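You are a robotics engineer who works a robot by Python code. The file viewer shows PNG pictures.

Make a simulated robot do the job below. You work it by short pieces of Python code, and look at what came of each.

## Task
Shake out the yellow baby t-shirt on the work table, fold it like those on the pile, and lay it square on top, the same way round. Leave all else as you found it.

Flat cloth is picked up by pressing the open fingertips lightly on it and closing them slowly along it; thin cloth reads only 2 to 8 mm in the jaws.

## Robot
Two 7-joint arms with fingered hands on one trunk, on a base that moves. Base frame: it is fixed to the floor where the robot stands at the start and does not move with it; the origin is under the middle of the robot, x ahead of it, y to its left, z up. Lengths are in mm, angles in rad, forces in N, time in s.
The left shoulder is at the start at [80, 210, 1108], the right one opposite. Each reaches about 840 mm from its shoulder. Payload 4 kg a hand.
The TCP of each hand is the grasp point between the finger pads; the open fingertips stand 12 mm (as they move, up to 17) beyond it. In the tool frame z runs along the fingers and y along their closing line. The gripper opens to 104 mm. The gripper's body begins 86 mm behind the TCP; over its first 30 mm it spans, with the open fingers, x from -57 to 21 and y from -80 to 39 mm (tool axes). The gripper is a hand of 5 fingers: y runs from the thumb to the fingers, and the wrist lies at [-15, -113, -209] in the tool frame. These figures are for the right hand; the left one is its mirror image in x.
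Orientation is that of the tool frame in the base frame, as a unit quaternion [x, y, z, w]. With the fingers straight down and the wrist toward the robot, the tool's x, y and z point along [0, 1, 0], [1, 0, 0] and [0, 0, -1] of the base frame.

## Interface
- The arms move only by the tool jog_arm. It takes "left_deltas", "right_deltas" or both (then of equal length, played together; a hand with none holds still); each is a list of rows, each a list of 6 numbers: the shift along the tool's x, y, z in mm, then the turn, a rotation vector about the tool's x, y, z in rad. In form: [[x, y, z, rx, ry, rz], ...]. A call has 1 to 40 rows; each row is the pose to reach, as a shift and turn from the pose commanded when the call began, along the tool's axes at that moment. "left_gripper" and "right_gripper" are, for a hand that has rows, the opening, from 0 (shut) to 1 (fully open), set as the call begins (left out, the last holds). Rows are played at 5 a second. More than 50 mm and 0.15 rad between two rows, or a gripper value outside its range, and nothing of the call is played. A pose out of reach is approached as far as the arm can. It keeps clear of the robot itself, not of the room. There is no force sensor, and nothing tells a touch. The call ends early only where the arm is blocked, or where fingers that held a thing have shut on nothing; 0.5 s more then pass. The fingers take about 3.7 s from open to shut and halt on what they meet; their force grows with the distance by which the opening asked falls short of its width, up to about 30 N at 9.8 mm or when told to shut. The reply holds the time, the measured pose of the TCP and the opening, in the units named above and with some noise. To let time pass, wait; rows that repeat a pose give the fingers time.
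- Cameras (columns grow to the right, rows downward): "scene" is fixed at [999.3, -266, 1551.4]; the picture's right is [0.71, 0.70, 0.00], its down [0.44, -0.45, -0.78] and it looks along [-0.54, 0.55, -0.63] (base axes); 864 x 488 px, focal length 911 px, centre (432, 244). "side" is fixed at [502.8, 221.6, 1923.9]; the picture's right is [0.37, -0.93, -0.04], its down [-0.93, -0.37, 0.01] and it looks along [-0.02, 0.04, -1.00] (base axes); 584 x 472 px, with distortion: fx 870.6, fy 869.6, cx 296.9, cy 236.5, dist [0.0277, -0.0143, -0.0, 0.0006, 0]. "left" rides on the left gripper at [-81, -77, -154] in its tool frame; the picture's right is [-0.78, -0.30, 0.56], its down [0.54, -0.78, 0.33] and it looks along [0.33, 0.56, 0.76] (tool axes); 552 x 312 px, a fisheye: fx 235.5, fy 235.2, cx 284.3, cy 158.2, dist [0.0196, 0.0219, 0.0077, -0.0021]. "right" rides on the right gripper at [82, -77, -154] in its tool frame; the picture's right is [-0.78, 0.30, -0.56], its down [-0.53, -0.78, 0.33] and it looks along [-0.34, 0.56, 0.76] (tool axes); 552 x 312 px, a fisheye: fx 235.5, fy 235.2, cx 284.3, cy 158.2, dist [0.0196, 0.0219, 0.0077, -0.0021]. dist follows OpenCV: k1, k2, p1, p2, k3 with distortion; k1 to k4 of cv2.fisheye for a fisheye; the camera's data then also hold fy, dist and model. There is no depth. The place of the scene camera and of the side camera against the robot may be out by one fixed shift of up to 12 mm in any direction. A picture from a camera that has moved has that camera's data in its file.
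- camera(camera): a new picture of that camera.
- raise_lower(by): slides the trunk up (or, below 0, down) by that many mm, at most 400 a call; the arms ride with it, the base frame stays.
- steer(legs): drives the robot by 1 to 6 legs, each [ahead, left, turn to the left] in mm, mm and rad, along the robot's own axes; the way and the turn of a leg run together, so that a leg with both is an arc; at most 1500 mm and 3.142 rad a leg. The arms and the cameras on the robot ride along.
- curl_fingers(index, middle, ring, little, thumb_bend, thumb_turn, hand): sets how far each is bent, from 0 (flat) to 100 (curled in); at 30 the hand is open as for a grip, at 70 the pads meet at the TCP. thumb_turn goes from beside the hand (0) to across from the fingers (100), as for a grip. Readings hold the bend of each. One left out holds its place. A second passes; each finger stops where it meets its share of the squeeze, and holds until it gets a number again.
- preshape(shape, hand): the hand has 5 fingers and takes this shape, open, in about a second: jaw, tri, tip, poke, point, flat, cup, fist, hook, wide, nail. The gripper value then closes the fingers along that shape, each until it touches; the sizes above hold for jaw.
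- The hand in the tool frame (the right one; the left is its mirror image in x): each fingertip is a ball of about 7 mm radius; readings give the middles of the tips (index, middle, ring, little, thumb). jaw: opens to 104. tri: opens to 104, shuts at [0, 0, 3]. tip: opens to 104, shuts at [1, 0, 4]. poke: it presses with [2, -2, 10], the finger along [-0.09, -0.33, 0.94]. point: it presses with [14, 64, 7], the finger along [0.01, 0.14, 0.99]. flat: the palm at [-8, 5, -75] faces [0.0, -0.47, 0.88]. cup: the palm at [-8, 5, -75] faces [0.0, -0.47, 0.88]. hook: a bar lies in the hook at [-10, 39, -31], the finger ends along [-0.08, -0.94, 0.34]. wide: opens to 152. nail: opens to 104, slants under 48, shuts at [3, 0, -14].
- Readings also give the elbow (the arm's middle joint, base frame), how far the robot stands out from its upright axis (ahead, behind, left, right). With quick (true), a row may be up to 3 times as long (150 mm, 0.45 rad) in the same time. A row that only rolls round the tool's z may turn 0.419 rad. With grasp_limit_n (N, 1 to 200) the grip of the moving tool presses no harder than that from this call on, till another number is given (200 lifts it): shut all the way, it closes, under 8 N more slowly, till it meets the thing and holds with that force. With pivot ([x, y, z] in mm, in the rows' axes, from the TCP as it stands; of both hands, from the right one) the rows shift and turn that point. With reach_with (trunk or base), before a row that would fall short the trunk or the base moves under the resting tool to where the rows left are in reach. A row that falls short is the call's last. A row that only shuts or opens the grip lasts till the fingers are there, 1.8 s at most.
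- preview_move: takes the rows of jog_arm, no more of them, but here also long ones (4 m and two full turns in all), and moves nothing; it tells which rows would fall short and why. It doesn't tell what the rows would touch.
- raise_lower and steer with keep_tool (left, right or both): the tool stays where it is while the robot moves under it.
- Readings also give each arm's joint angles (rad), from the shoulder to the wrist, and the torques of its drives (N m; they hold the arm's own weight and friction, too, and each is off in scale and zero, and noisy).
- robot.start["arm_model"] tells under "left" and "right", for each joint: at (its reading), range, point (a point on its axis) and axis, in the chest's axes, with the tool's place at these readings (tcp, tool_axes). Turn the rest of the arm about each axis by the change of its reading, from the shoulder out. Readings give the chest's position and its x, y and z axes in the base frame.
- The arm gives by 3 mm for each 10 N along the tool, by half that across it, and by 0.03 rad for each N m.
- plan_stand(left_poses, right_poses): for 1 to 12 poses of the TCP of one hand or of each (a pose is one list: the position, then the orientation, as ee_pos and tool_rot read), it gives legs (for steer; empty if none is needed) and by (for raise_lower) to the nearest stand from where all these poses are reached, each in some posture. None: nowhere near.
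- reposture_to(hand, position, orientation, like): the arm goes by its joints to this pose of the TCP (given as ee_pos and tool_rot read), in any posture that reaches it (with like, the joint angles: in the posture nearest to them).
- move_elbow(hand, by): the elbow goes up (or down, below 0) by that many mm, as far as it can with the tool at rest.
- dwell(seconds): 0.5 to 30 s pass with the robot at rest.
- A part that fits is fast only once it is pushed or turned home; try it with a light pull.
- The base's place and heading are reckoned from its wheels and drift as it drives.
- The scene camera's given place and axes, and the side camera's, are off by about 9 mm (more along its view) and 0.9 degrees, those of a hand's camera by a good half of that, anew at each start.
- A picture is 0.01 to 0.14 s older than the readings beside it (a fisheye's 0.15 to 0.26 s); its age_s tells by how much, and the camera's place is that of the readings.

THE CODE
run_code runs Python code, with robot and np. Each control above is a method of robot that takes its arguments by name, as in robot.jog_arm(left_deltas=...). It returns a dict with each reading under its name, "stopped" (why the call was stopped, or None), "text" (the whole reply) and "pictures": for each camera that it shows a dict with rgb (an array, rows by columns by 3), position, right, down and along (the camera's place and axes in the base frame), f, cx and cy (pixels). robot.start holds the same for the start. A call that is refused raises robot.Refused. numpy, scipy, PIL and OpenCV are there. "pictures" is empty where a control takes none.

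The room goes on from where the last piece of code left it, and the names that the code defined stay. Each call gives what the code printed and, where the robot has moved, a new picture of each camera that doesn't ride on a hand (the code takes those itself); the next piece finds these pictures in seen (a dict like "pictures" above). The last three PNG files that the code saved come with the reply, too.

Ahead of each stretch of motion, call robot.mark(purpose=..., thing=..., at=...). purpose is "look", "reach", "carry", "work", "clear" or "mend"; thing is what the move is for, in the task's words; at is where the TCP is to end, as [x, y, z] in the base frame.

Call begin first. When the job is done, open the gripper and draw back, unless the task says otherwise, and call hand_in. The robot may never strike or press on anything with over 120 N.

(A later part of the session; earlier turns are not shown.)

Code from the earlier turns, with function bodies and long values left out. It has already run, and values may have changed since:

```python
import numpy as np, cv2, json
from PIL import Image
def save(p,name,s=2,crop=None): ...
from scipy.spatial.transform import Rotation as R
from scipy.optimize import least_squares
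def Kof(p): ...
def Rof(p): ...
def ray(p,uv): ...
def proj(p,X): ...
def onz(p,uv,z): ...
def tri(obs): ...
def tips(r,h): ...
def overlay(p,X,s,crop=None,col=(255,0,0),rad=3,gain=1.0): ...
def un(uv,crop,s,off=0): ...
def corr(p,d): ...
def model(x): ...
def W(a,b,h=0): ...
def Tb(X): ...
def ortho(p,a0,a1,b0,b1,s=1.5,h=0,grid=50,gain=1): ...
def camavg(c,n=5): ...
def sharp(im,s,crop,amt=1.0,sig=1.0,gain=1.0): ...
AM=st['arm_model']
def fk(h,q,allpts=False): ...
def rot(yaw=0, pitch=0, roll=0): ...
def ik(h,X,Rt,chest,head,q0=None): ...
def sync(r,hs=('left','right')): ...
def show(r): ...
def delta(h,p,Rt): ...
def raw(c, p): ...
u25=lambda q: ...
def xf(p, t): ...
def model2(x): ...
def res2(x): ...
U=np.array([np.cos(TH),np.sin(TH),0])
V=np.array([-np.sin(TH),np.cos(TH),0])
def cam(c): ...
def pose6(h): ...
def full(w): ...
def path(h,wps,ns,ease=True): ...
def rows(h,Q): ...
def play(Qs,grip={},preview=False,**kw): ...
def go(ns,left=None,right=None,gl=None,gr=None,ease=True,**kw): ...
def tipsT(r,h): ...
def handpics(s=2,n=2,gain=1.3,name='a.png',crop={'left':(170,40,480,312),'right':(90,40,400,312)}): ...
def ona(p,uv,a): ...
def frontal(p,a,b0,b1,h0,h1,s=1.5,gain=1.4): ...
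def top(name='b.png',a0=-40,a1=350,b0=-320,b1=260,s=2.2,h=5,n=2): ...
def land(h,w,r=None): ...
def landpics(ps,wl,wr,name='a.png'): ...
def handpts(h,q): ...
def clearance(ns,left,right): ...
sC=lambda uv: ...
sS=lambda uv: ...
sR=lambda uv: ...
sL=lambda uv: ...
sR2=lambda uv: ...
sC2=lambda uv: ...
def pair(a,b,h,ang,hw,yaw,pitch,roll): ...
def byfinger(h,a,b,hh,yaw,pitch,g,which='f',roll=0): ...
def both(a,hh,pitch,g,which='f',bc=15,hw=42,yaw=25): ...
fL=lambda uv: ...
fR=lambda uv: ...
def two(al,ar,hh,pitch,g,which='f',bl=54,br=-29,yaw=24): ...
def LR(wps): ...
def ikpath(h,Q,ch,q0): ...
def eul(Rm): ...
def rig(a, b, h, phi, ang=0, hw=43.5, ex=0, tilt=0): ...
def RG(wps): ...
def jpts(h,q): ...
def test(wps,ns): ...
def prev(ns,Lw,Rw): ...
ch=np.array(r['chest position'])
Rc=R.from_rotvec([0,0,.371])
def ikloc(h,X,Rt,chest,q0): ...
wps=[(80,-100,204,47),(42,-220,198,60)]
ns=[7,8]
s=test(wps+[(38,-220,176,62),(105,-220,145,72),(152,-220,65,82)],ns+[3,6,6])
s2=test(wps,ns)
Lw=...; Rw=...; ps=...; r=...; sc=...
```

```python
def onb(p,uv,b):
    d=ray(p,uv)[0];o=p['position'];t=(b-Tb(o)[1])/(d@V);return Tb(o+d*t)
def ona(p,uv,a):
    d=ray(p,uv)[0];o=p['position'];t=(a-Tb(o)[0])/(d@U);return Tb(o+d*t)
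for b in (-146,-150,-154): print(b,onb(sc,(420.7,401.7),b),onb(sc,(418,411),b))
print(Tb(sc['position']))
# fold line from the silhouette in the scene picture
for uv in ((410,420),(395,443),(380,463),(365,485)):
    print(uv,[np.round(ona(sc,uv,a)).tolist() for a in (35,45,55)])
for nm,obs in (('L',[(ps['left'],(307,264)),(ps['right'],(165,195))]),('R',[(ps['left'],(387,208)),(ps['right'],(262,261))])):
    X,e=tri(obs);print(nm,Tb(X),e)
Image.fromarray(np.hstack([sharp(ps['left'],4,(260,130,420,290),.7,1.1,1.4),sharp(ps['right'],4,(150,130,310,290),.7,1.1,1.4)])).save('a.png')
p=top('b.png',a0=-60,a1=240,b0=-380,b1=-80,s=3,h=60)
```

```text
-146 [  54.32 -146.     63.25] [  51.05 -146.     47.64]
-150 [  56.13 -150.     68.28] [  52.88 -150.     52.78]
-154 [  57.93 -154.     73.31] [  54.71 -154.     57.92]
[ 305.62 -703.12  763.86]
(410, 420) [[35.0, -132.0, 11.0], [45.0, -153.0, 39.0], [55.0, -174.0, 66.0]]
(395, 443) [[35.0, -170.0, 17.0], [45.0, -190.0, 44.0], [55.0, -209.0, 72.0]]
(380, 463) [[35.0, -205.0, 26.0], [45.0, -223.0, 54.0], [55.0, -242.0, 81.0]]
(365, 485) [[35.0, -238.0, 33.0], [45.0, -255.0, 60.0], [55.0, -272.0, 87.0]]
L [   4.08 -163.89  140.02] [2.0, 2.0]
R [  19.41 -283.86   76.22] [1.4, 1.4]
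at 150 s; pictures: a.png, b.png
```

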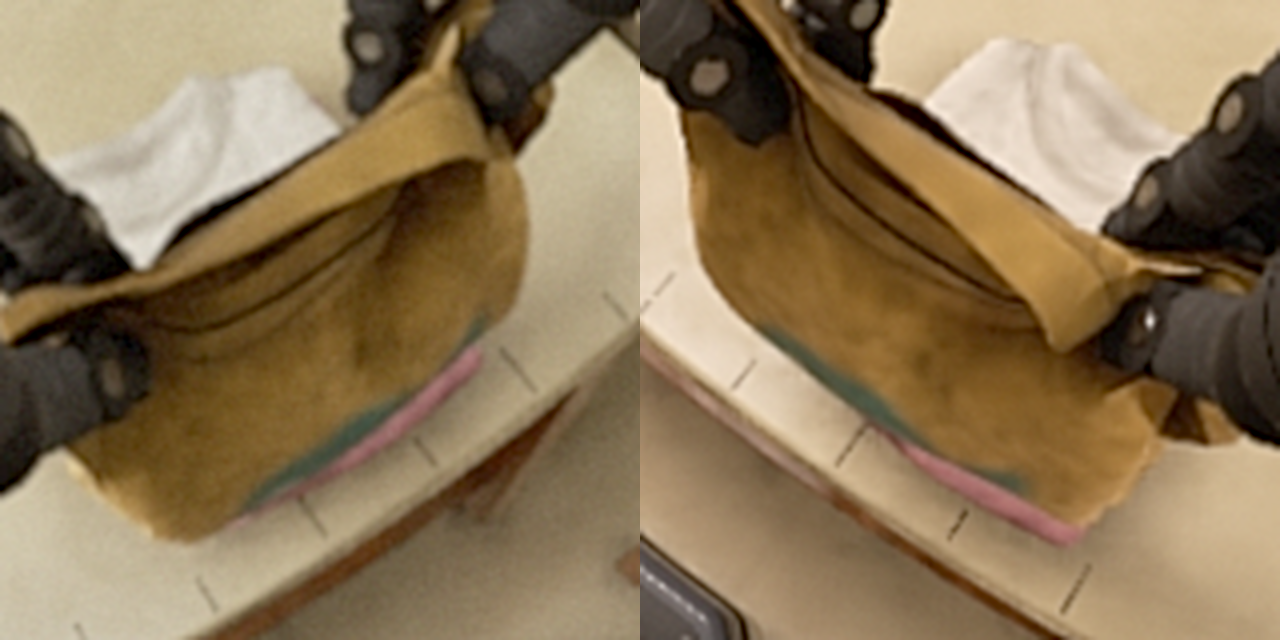

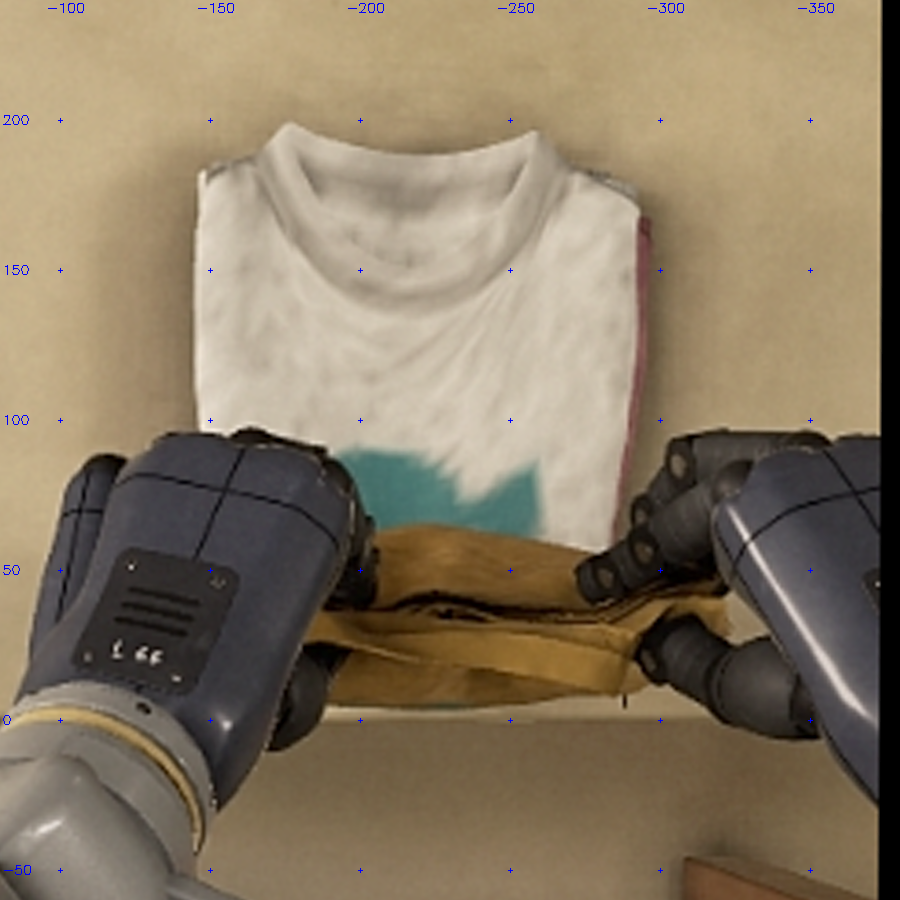

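```python
wps=[(42,-220,176,62),(83,-220,149,68),(121,-220,113,76),(144,-220,78,83)];ns=[3,4,4,4]
s=test(wps,ns);print(s)
if 'every' in s:
    Lw,Rw=RG(wps);r=go(ns,left=Lw,right=Rw)
    ps=handpics(2,crop={'left':(200,0,530,312),'right':(40,0,370,312)})
    p=top('b.png',a0=-40,a1=260,b0=-380,b1=-80,s=3,h=50)
    sc=camavg('scene',2);Image.fromarray(sharp(sc,3,(280,230,640,488))).save('c.png')
```

```text
every row is in reach
t 153.1 stopped None chest [111.8, 139.7, 1108.2]
left [ 143.95 -175.87   77.42] ypr [-12.39 -19.38 -25.62] gap 0.0 elbow [-69.78 109.88 129.82] q [-0.47, 0.92, -0.25, 1.17, 0.37, -1.58, 0.76]
right [ 143.52 -262.52   78.82] ypr [ 12.09 -19.44  25.12] gap 0.0 elbow [-145.97 -423.47  154.82] q [0.96, 1.0, -0.96, 1.45, 1.22, -1.66, 0.24]
at 153 s; pictures: scene, side, a.png, b.png, c.png
```

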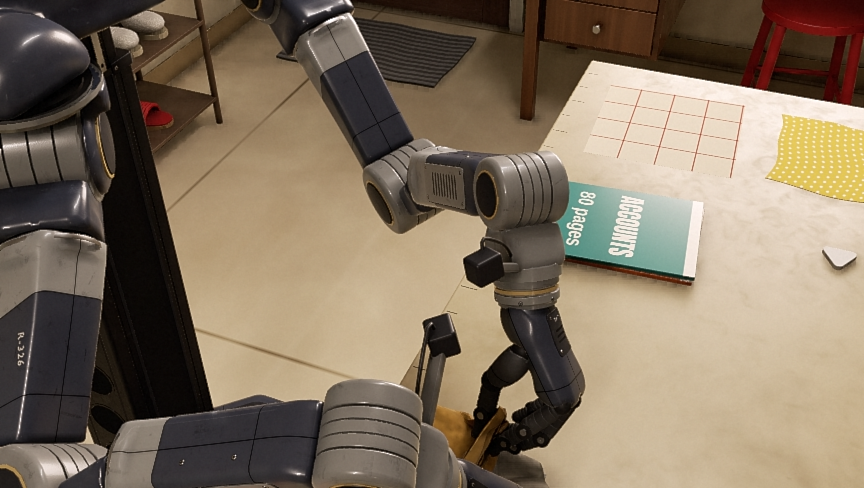

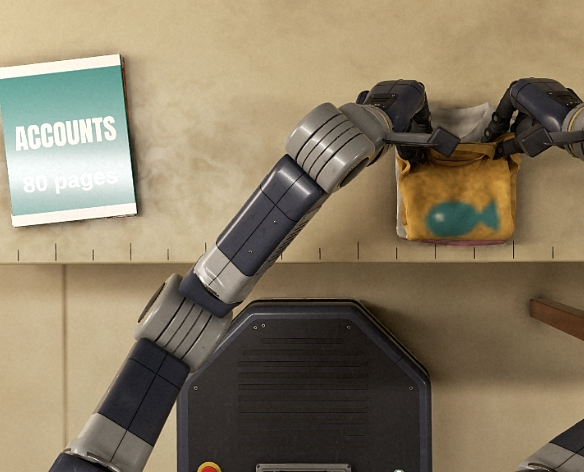

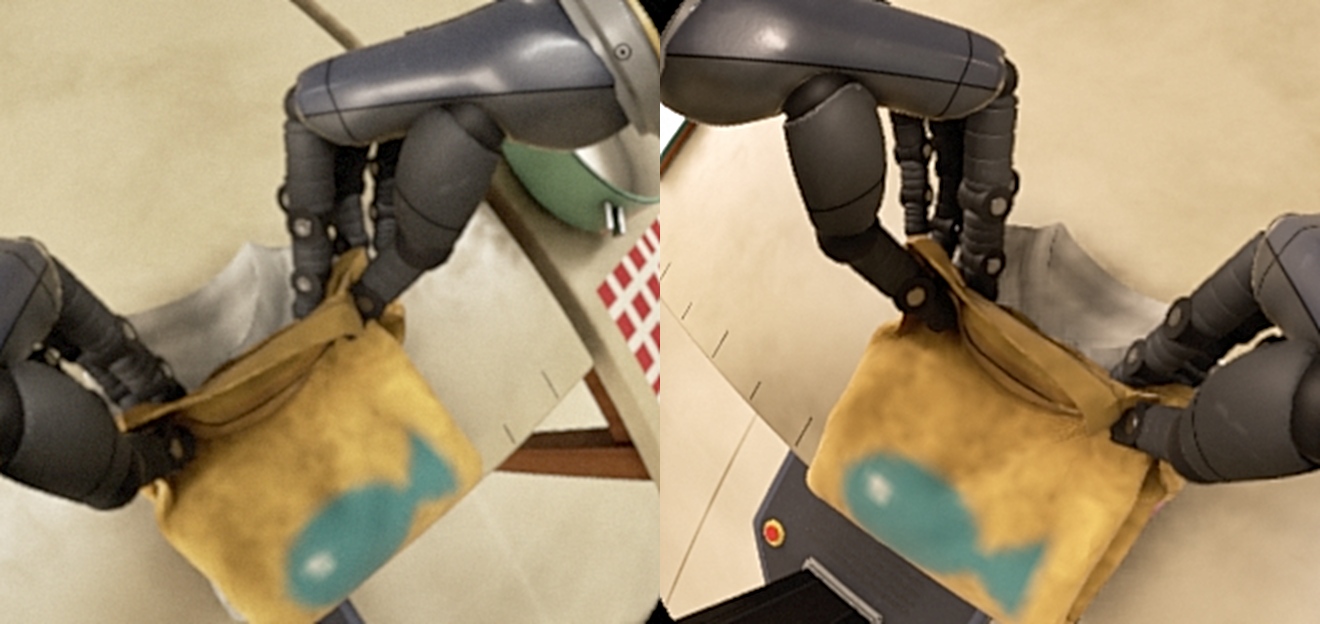

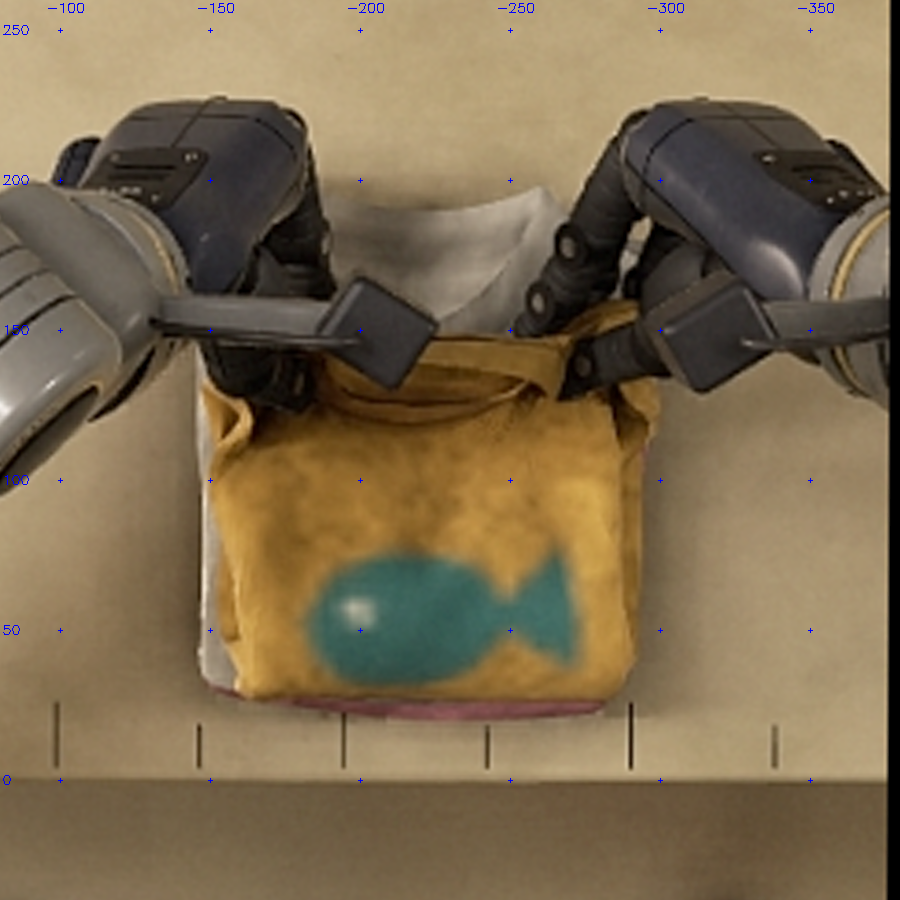

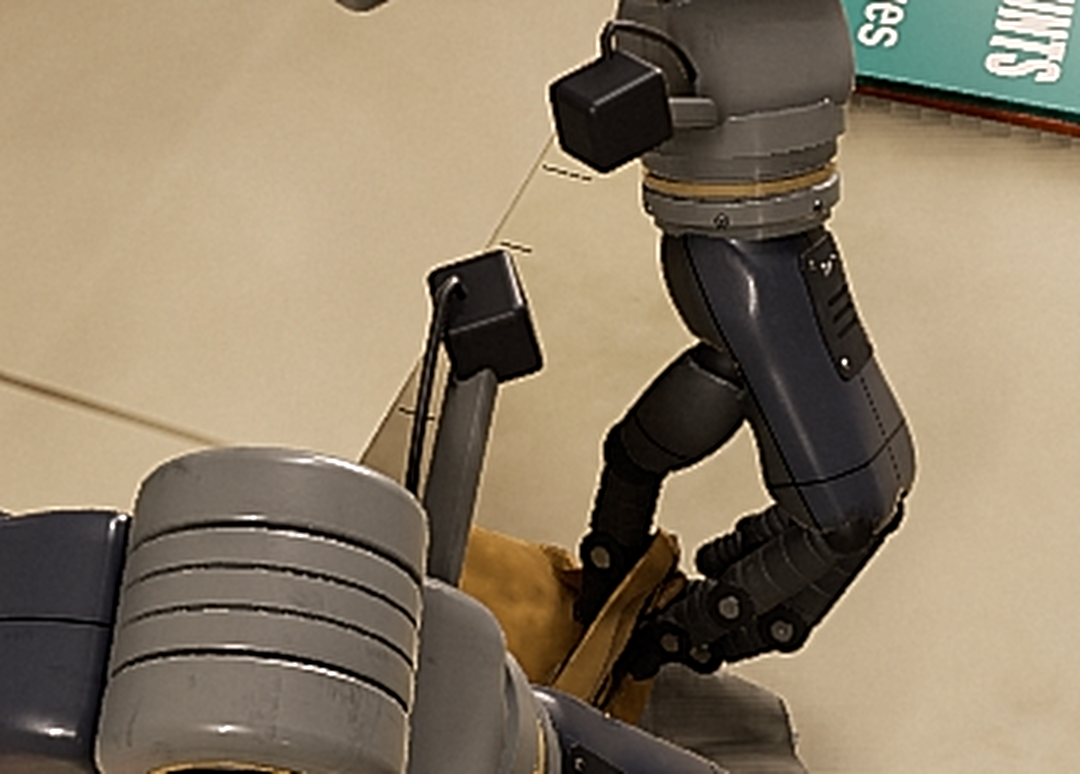

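```python
for phi in (95,100,105,110,115):
    w=[(152,-218,64,phi)]
    print(phi,test(w,[5]),'|',test(w+[(198,-218,72,phi-6),(200,-218,150,phi-30)],[5,4,4]),np.round(rig(0,0,0,phi)[1],0))
# heights of finger parts at the end pose
for phi in (100,110):
    Lq,Rq=rig(152,-218,64,phi)
    P,rad=handpts('right',Rq);T=Tb(P);i=np.argsort(T[:,2]-rad)[:5];print(phi,np.round(np.c_[T[i],rad[i]]).tolist())
    print(np.round(Tb(W(*Rq[:3])+rot(*Rq[3:]).apply(np.array(r['right_fingertips'])))).tolist())
    print('open',np.round(Tb(W(*Rq[:3])+rot(*Rq[3:]).apply(np.array([[6,24,7],[-11,24,7],[-27,25,3],[-42,25,-12],[0,-25,6]])))).tolist())
```

```text
95 every row is in reach | every row is in reach [  0. -44.   0.  13. -31.  28.]
100 every row is in reach | every row is in reach [  0. -44.   0.  14. -36.  30.]
105 every row is in reach | every row is in reach [  0. -44.   0.  15. -41.  31.]
110 every row is in reach | every row is in reach [  0. -44.   0.  16. -46.  33.]
115 every row is in reach | left row 7: joint 4 at its end (1 is at the shoulder); short by 6 |  [  0. -44.   0.  18. -50.  35.]
100 [[153.0, -293.0, 43.0, 8.0], [162.0, -295.0, 44.0, 8.0], [171.0, -298.0, 45.0, 9.0], [180.0, -301.0, 45.0, 9.0], [190.0, -305.0, 49.0, 9.0]]
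[[153.0, -251.0, 61.0], [154.0, -268.0, 51.0], [149.0, -286.0, 52.0], [157.0, -305.0, 55.0], [141.0, -262.0, 67.0]]
open [[167.0, -249.0, 47.0], [166.0, -264.0, 41.0], [168.0, -280.0, 36.0], [176.0, -299.0, 41.0], [129.0, -264.0, 74.0]]
110 [[176.0, -301.0, 41.0, 9.0], [167.0, -298.0, 42.0, 9.0], [186.0, -305.0, 42.0, 9.0], [158.0, -295.0, 42.0, 8.0], [197.0, -309.0, 44.0, 10.0]]
[[153.0, -251.0, 61.0], [152.0, -268.0, 51.0], [147.0, -286.0, 53.0], [155.0, -305.0, 55.0], [142.0, -262.0, 69.0]]
open [[164.0, -249.0, 45.0], [161.0, -264.0, 39.0], [163.0, -280.0, 34.0], [172.0, -299.0, 37.0], [131.0, -264.0, 78.0]]
at 153 s; pictures: scene, side
```

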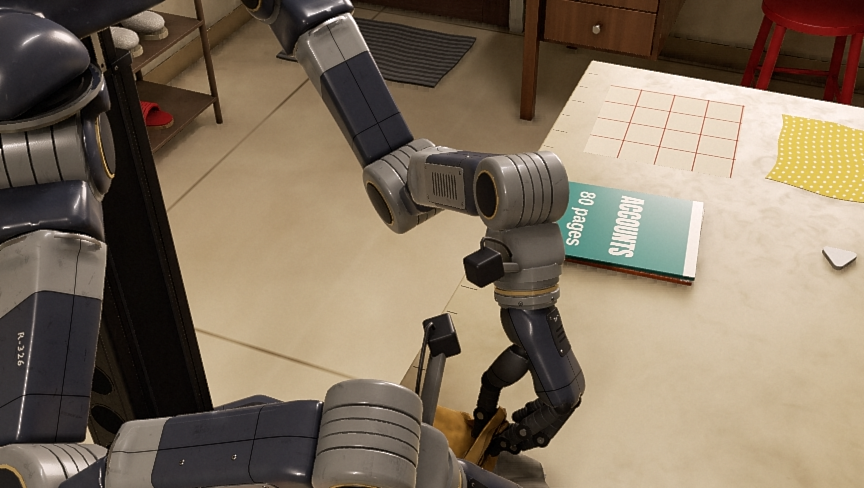

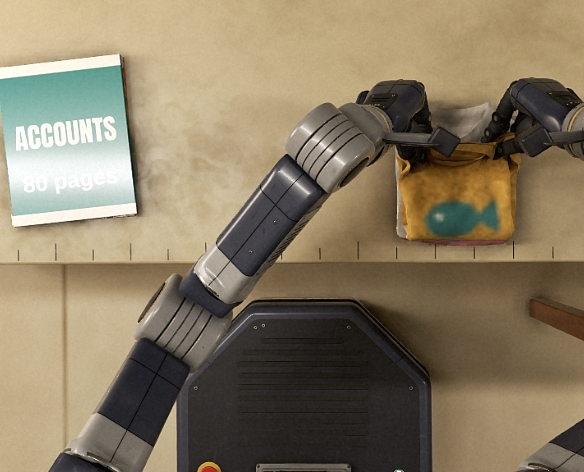

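```python
Lw,Rw=RG([(153,-218,72,106)]);r=go([5],left=Lw,right=Rw)
ps=handpics(2,crop={'left':(200,0,530,312),'right':(40,0,370,312)})
p=top('b.png',a0=-40,a1=260,b0=-380,b1=-80,s=3,h=50)
sc=camavg('scene',2);Image.fromarray(sharp(sc,3,(320,230,680,488))).save('c.png')
```

```text
t 154.6 stopped None chest [112.6, 139.9, 1109.3]
left [ 153.09 -174.14   72.02] ypr [-15.93 -42.   -32.05] gap 0.0 elbow [-34.63  89.88 190.82] q [-0.47, 1.16, -0.13, 0.63, 0.55, -1.66, 0.69]
right [ 152.08 -260.9    73.22] ypr [ 15.43 -42.05  31.58] gap 0.0 elbow [ -79.53 -404.09  201.82] q [0.72, 1.17, -0.98, 0.98, 1.34, -1.86, 0.26]
at 155 s; pictures: scene, side, a.png, b.png, c.png
```

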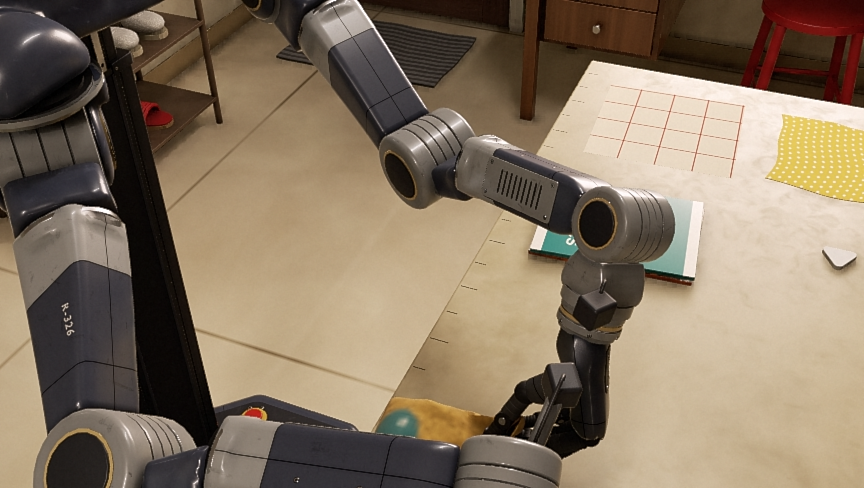

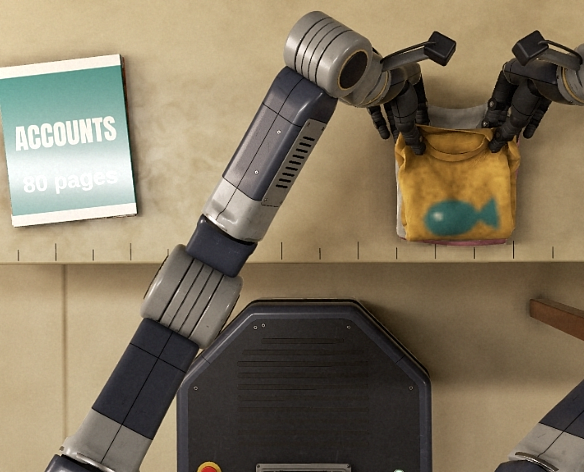

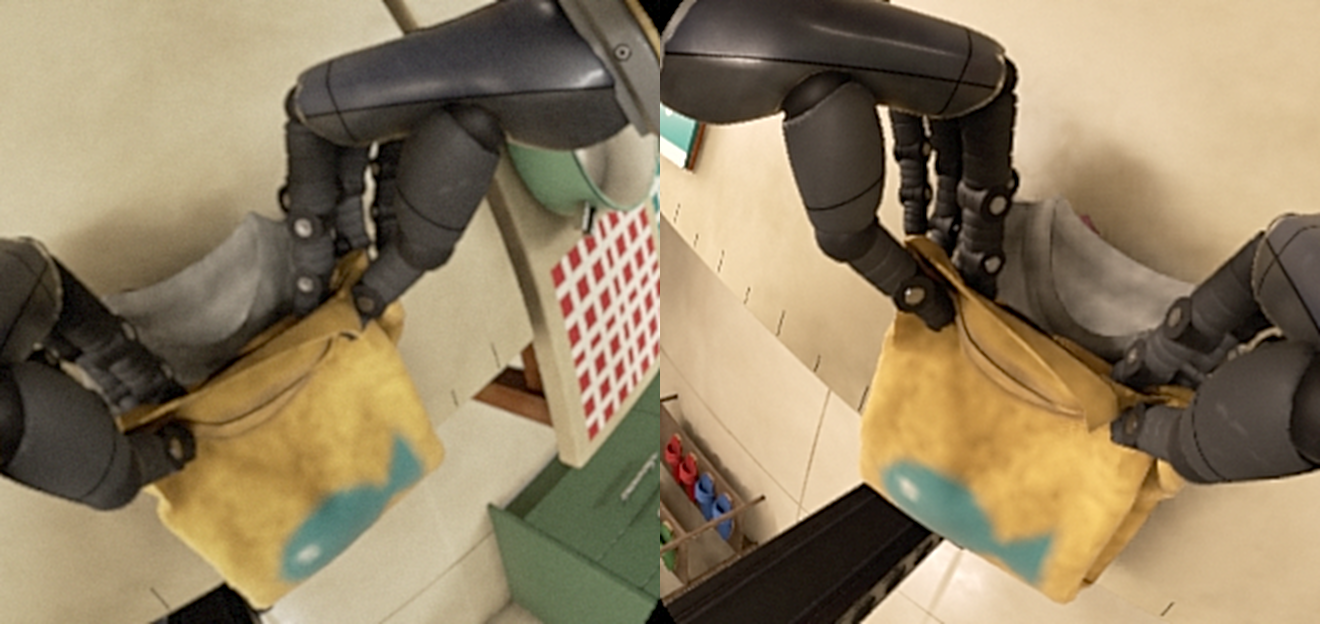

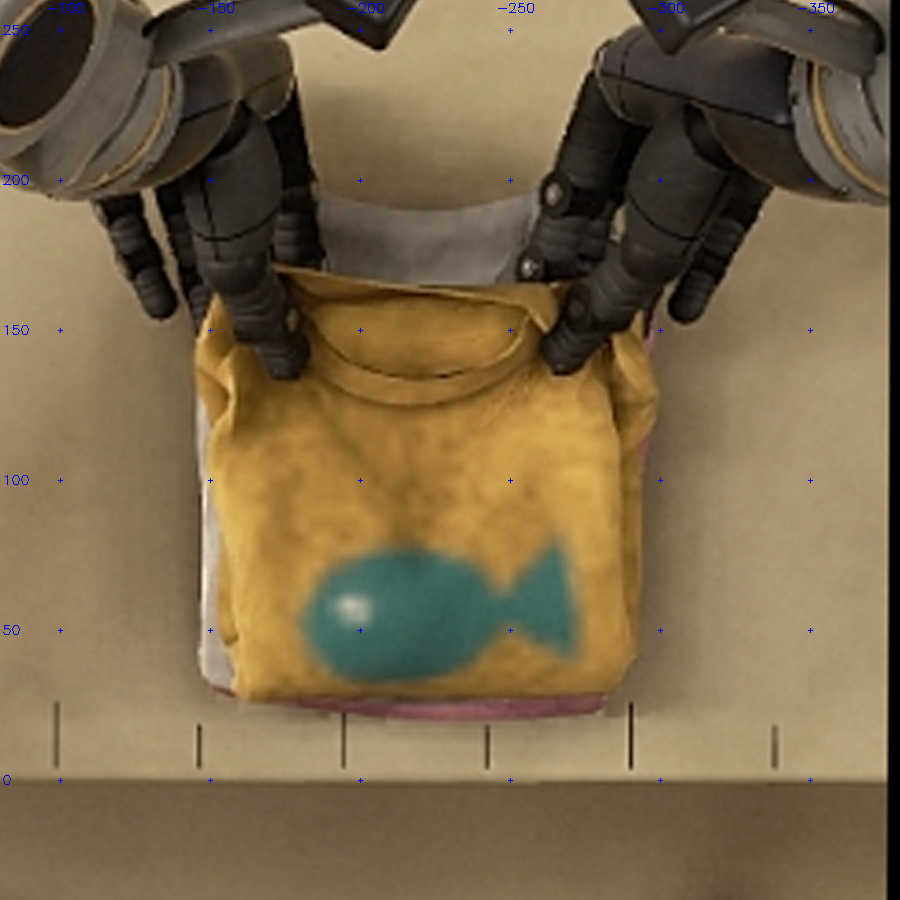

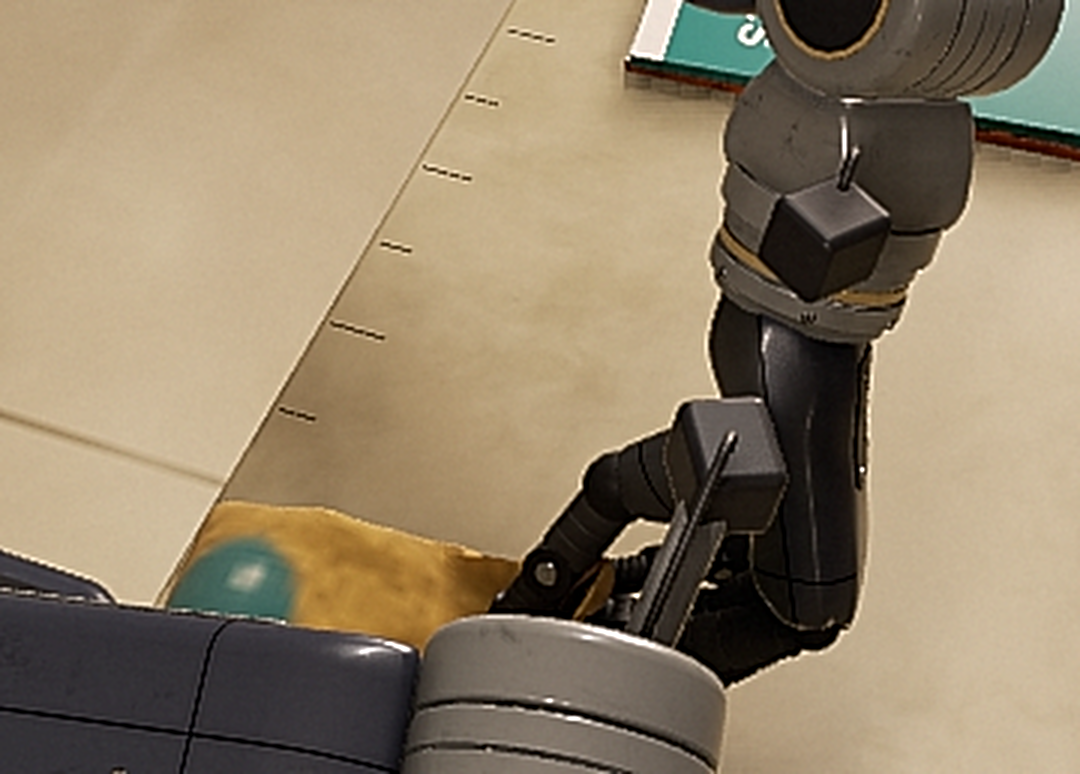

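```python
Lw,Rw=RG([(160,-216,71,106)]);r=go([2],left=Lw,right=Rw)
robot.mark(purpose="clear",thing="folded yellow baby t-shirt",at=W(215,-216,150).round().tolist())
Lw,Rw=RG([(160,-216,74,106)]);r=go([5],left=Lw,right=Rw,gl=26,gr=26)
print(np.round(tipsT(r,'left')).tolist(),np.round(tipsT(r,'right')).tolist())
ps=handpics(2,crop={'left':(200,0,530,312),'right':(40,0,370,312)})
p=top('b.png',a0=-40,a1=260,b0=-380,b1=-80,s=3,h=50)
for w in ([(205,-216,78,98),(215,-216,150,70)],[(210,-216,78,94),(220,-216,150,66)]): print(test(w,[5,4]))
```

```text
t 155.6 stopped None chest [112.4, 139.8, 1109.3]
left [ 160.   -172.63   70.42] ypr [-15.97 -41.8  -32.05] gap 0.0 elbow [-31.47  89.73 196.82] q [-0.46, 1.18, -0.13, 0.58, 0.55, -1.64, 0.67]
right [ 159.07 -258.88   71.92] ypr [ 15.26 -41.78  31.47] gap 0.0 elbow [ -74.   -400.87  204.82] q [0.7, 1.18, -0.98, 0.95, 1.33, -1.84, 0.25]
t 157.7 stopped None chest [112.4, 139.9, 1109.3]
left [ 160.29 -172.42   73.52] ypr [-15.97 -41.8  -32.05] gap 27.5 elbow [-30.53  89.37 197.82] q [-0.46, 1.19, -0.13, 0.59, 0.55, -1.65, 0.67]
right [ 159.52 -258.84   74.92] ypr [ 15.27 -41.87  31.43] gap 27.0 elbow [ -73.07 -401.23  205.82] q [0.7, 1.19, -0.97, 0.95, 1.34, -1.85, 0.26]
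[[172.0, -183.0, 61.0], [170.0, -168.0, 54.0], [171.0, -151.0, 49.0], [181.0, -134.0, 49.0], [142.0, -168.0, 86.0]] [[172.0, -248.0, 62.0], [171.0, -264.0, 55.0], [172.0, -280.0, 51.0], [180.0, -298.0, 51.0], [142.0, -262.0, 87.0]]
every row is in reach
every row is in reach
at 158 s; pictures: scene, side, a.png, b.png
```

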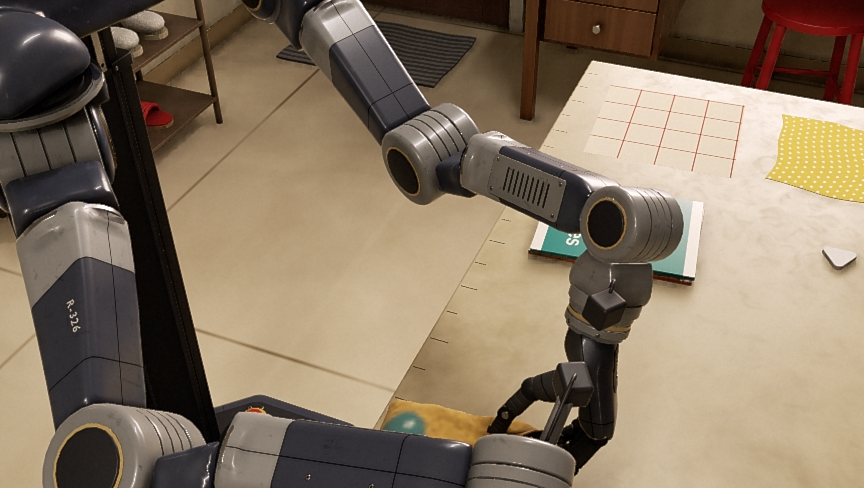

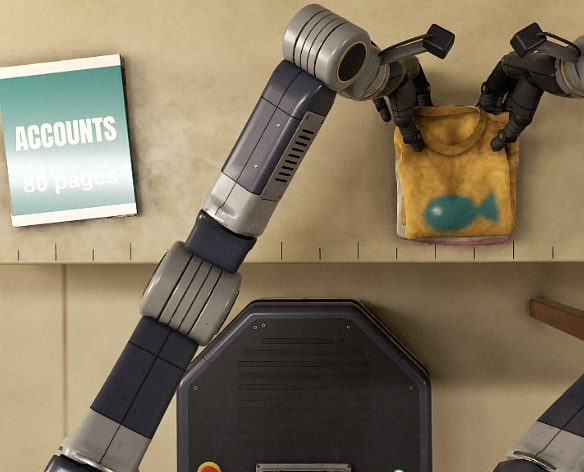

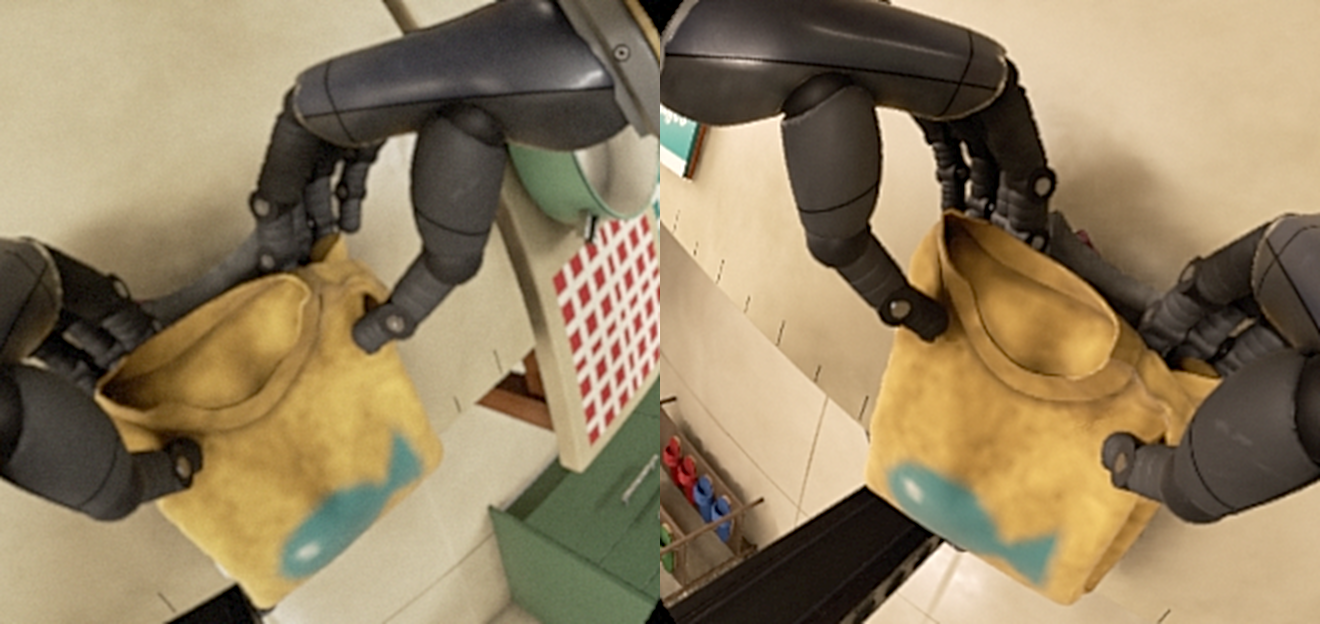

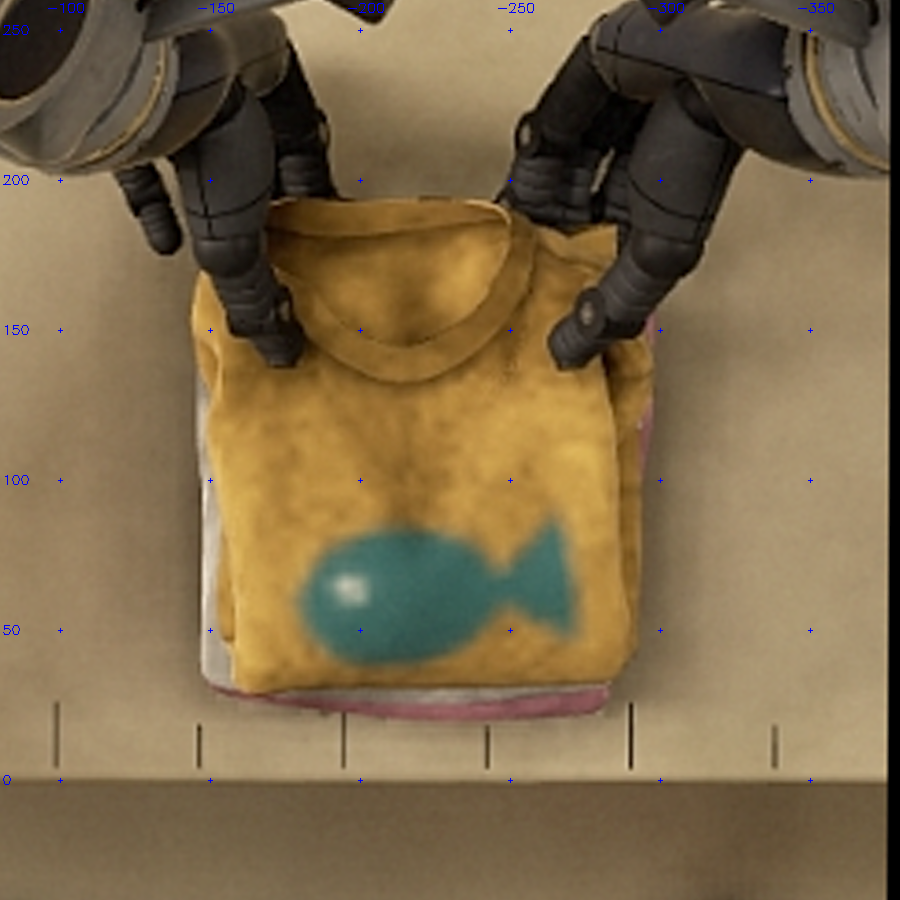

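```python
Lw,Rw=RG([(212,-216,78,97),(222,-214,150,62,0,100)]);ns=[5,6]
print(prev(ns,Lw,Rw))
r=go(ns,left=Lw,right=Rw)
ps=handpics(2,crop={'left':(200,0,530,312),'right':(40,0,370,312)})
p=top('b.png',a0=-40,a1=260,b0=-380,b1=-80,s=3,h=50,n=4)
sc=camavg('scene',2);Image.fromarray(sharp(sc,3,(320,230,680,488))).save('c.png')
```

```text
['every row is in reach']
t 160.4 stopped None chest [112.0, 139.9, 1109.3]
left [ 222.48 -113.78  149.52] ypr [-11.85   1.   -21.09] gap 27.5 elbow [-48.13 146.54 139.82] q [-0.29, 0.96, -0.32, 1.32, 0.3, -1.48, 0.59]
right [ 221.03 -313.03  151.22] ypr [11.62  0.96 20.86] gap 27.0 elbow [-133.56 -435.76  182.82] q [0.96, 1.11, -0.82, 1.33, 1.26, -1.46, 0.0]
at 160 s; pictures: scene, side, a.png, b.png, c.png
```

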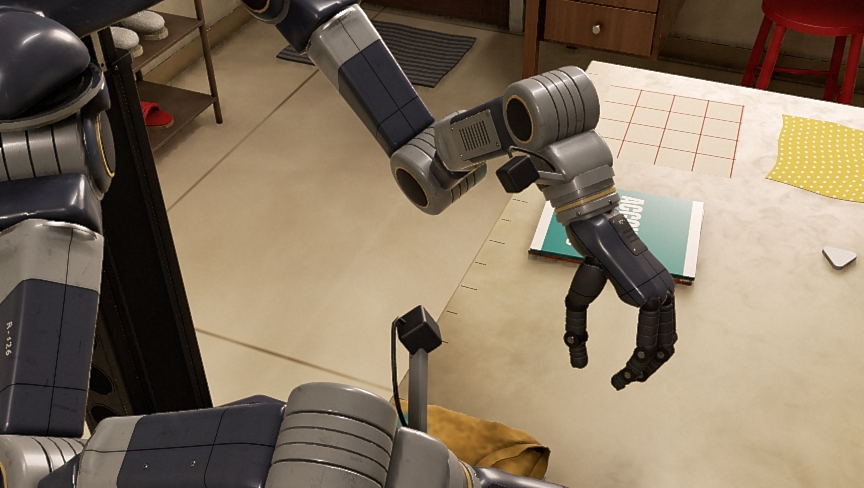

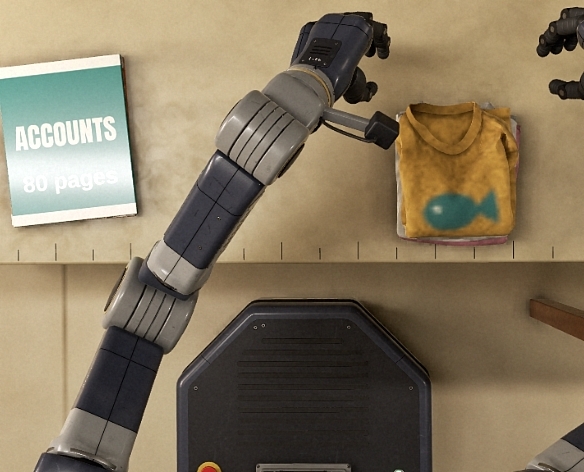

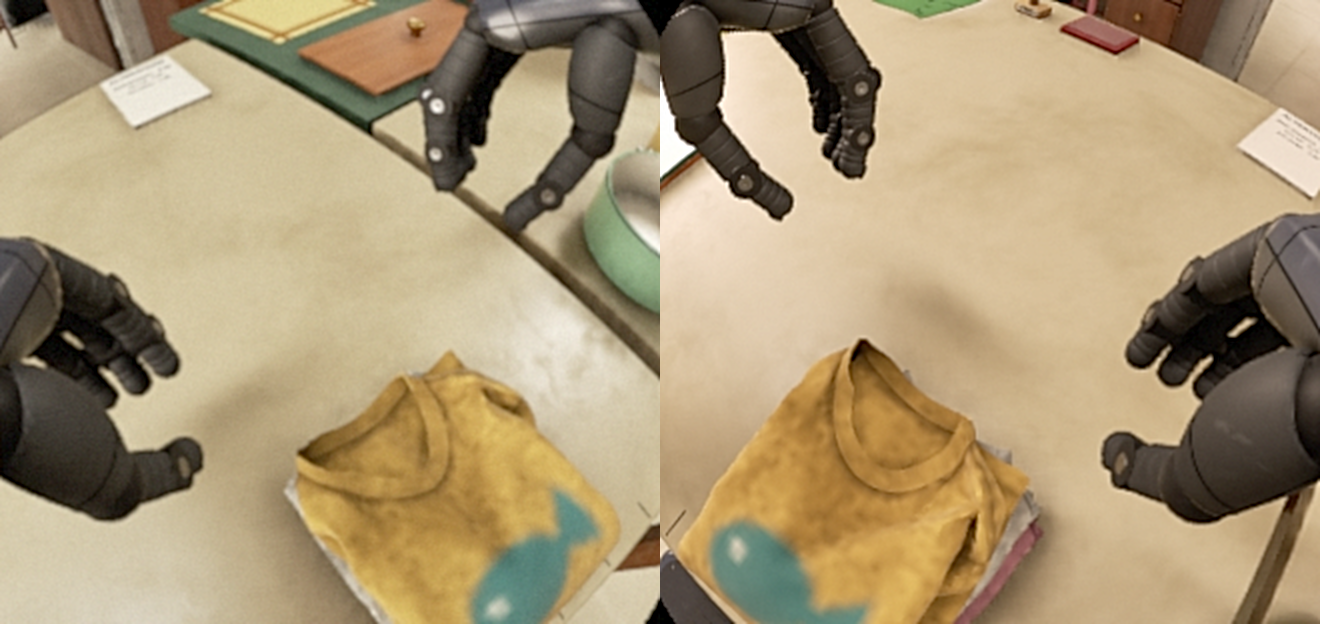

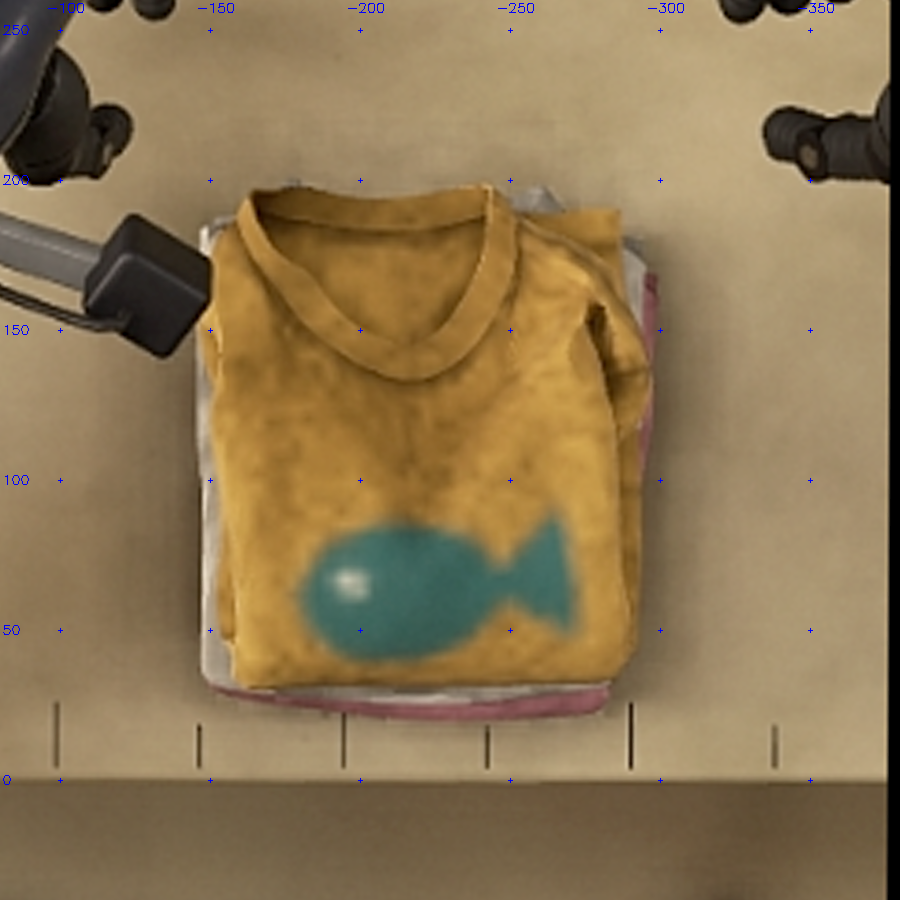

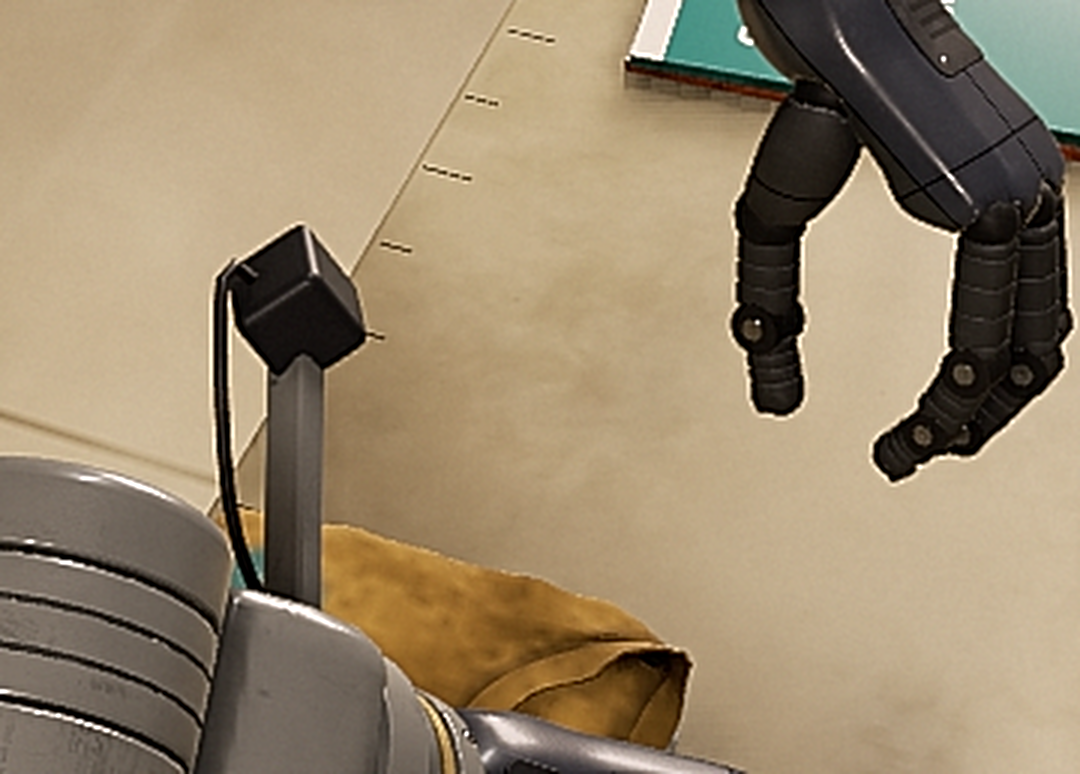

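```python
ps={h:camavg(h,5) for h in('left','right')};sd=camavg('side',6);sc=camavg('scene',3)
Image.fromarray(np.hstack([sharp(ps['left'],4,(330,160,530,312),.8,1.1,1.2),sharp(ps['right'],4,(40,160,240,312),.8,1.1,1.2)])).save('a.png')
Image.fromarray(sharp(sd,6,(380,85,540,260),.8,1.0,1.1)).save('b.png')
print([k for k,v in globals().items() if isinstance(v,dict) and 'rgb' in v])
```

```text
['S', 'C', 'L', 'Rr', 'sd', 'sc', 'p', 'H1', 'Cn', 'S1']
at 160 s; pictures: a.png, b.png
```

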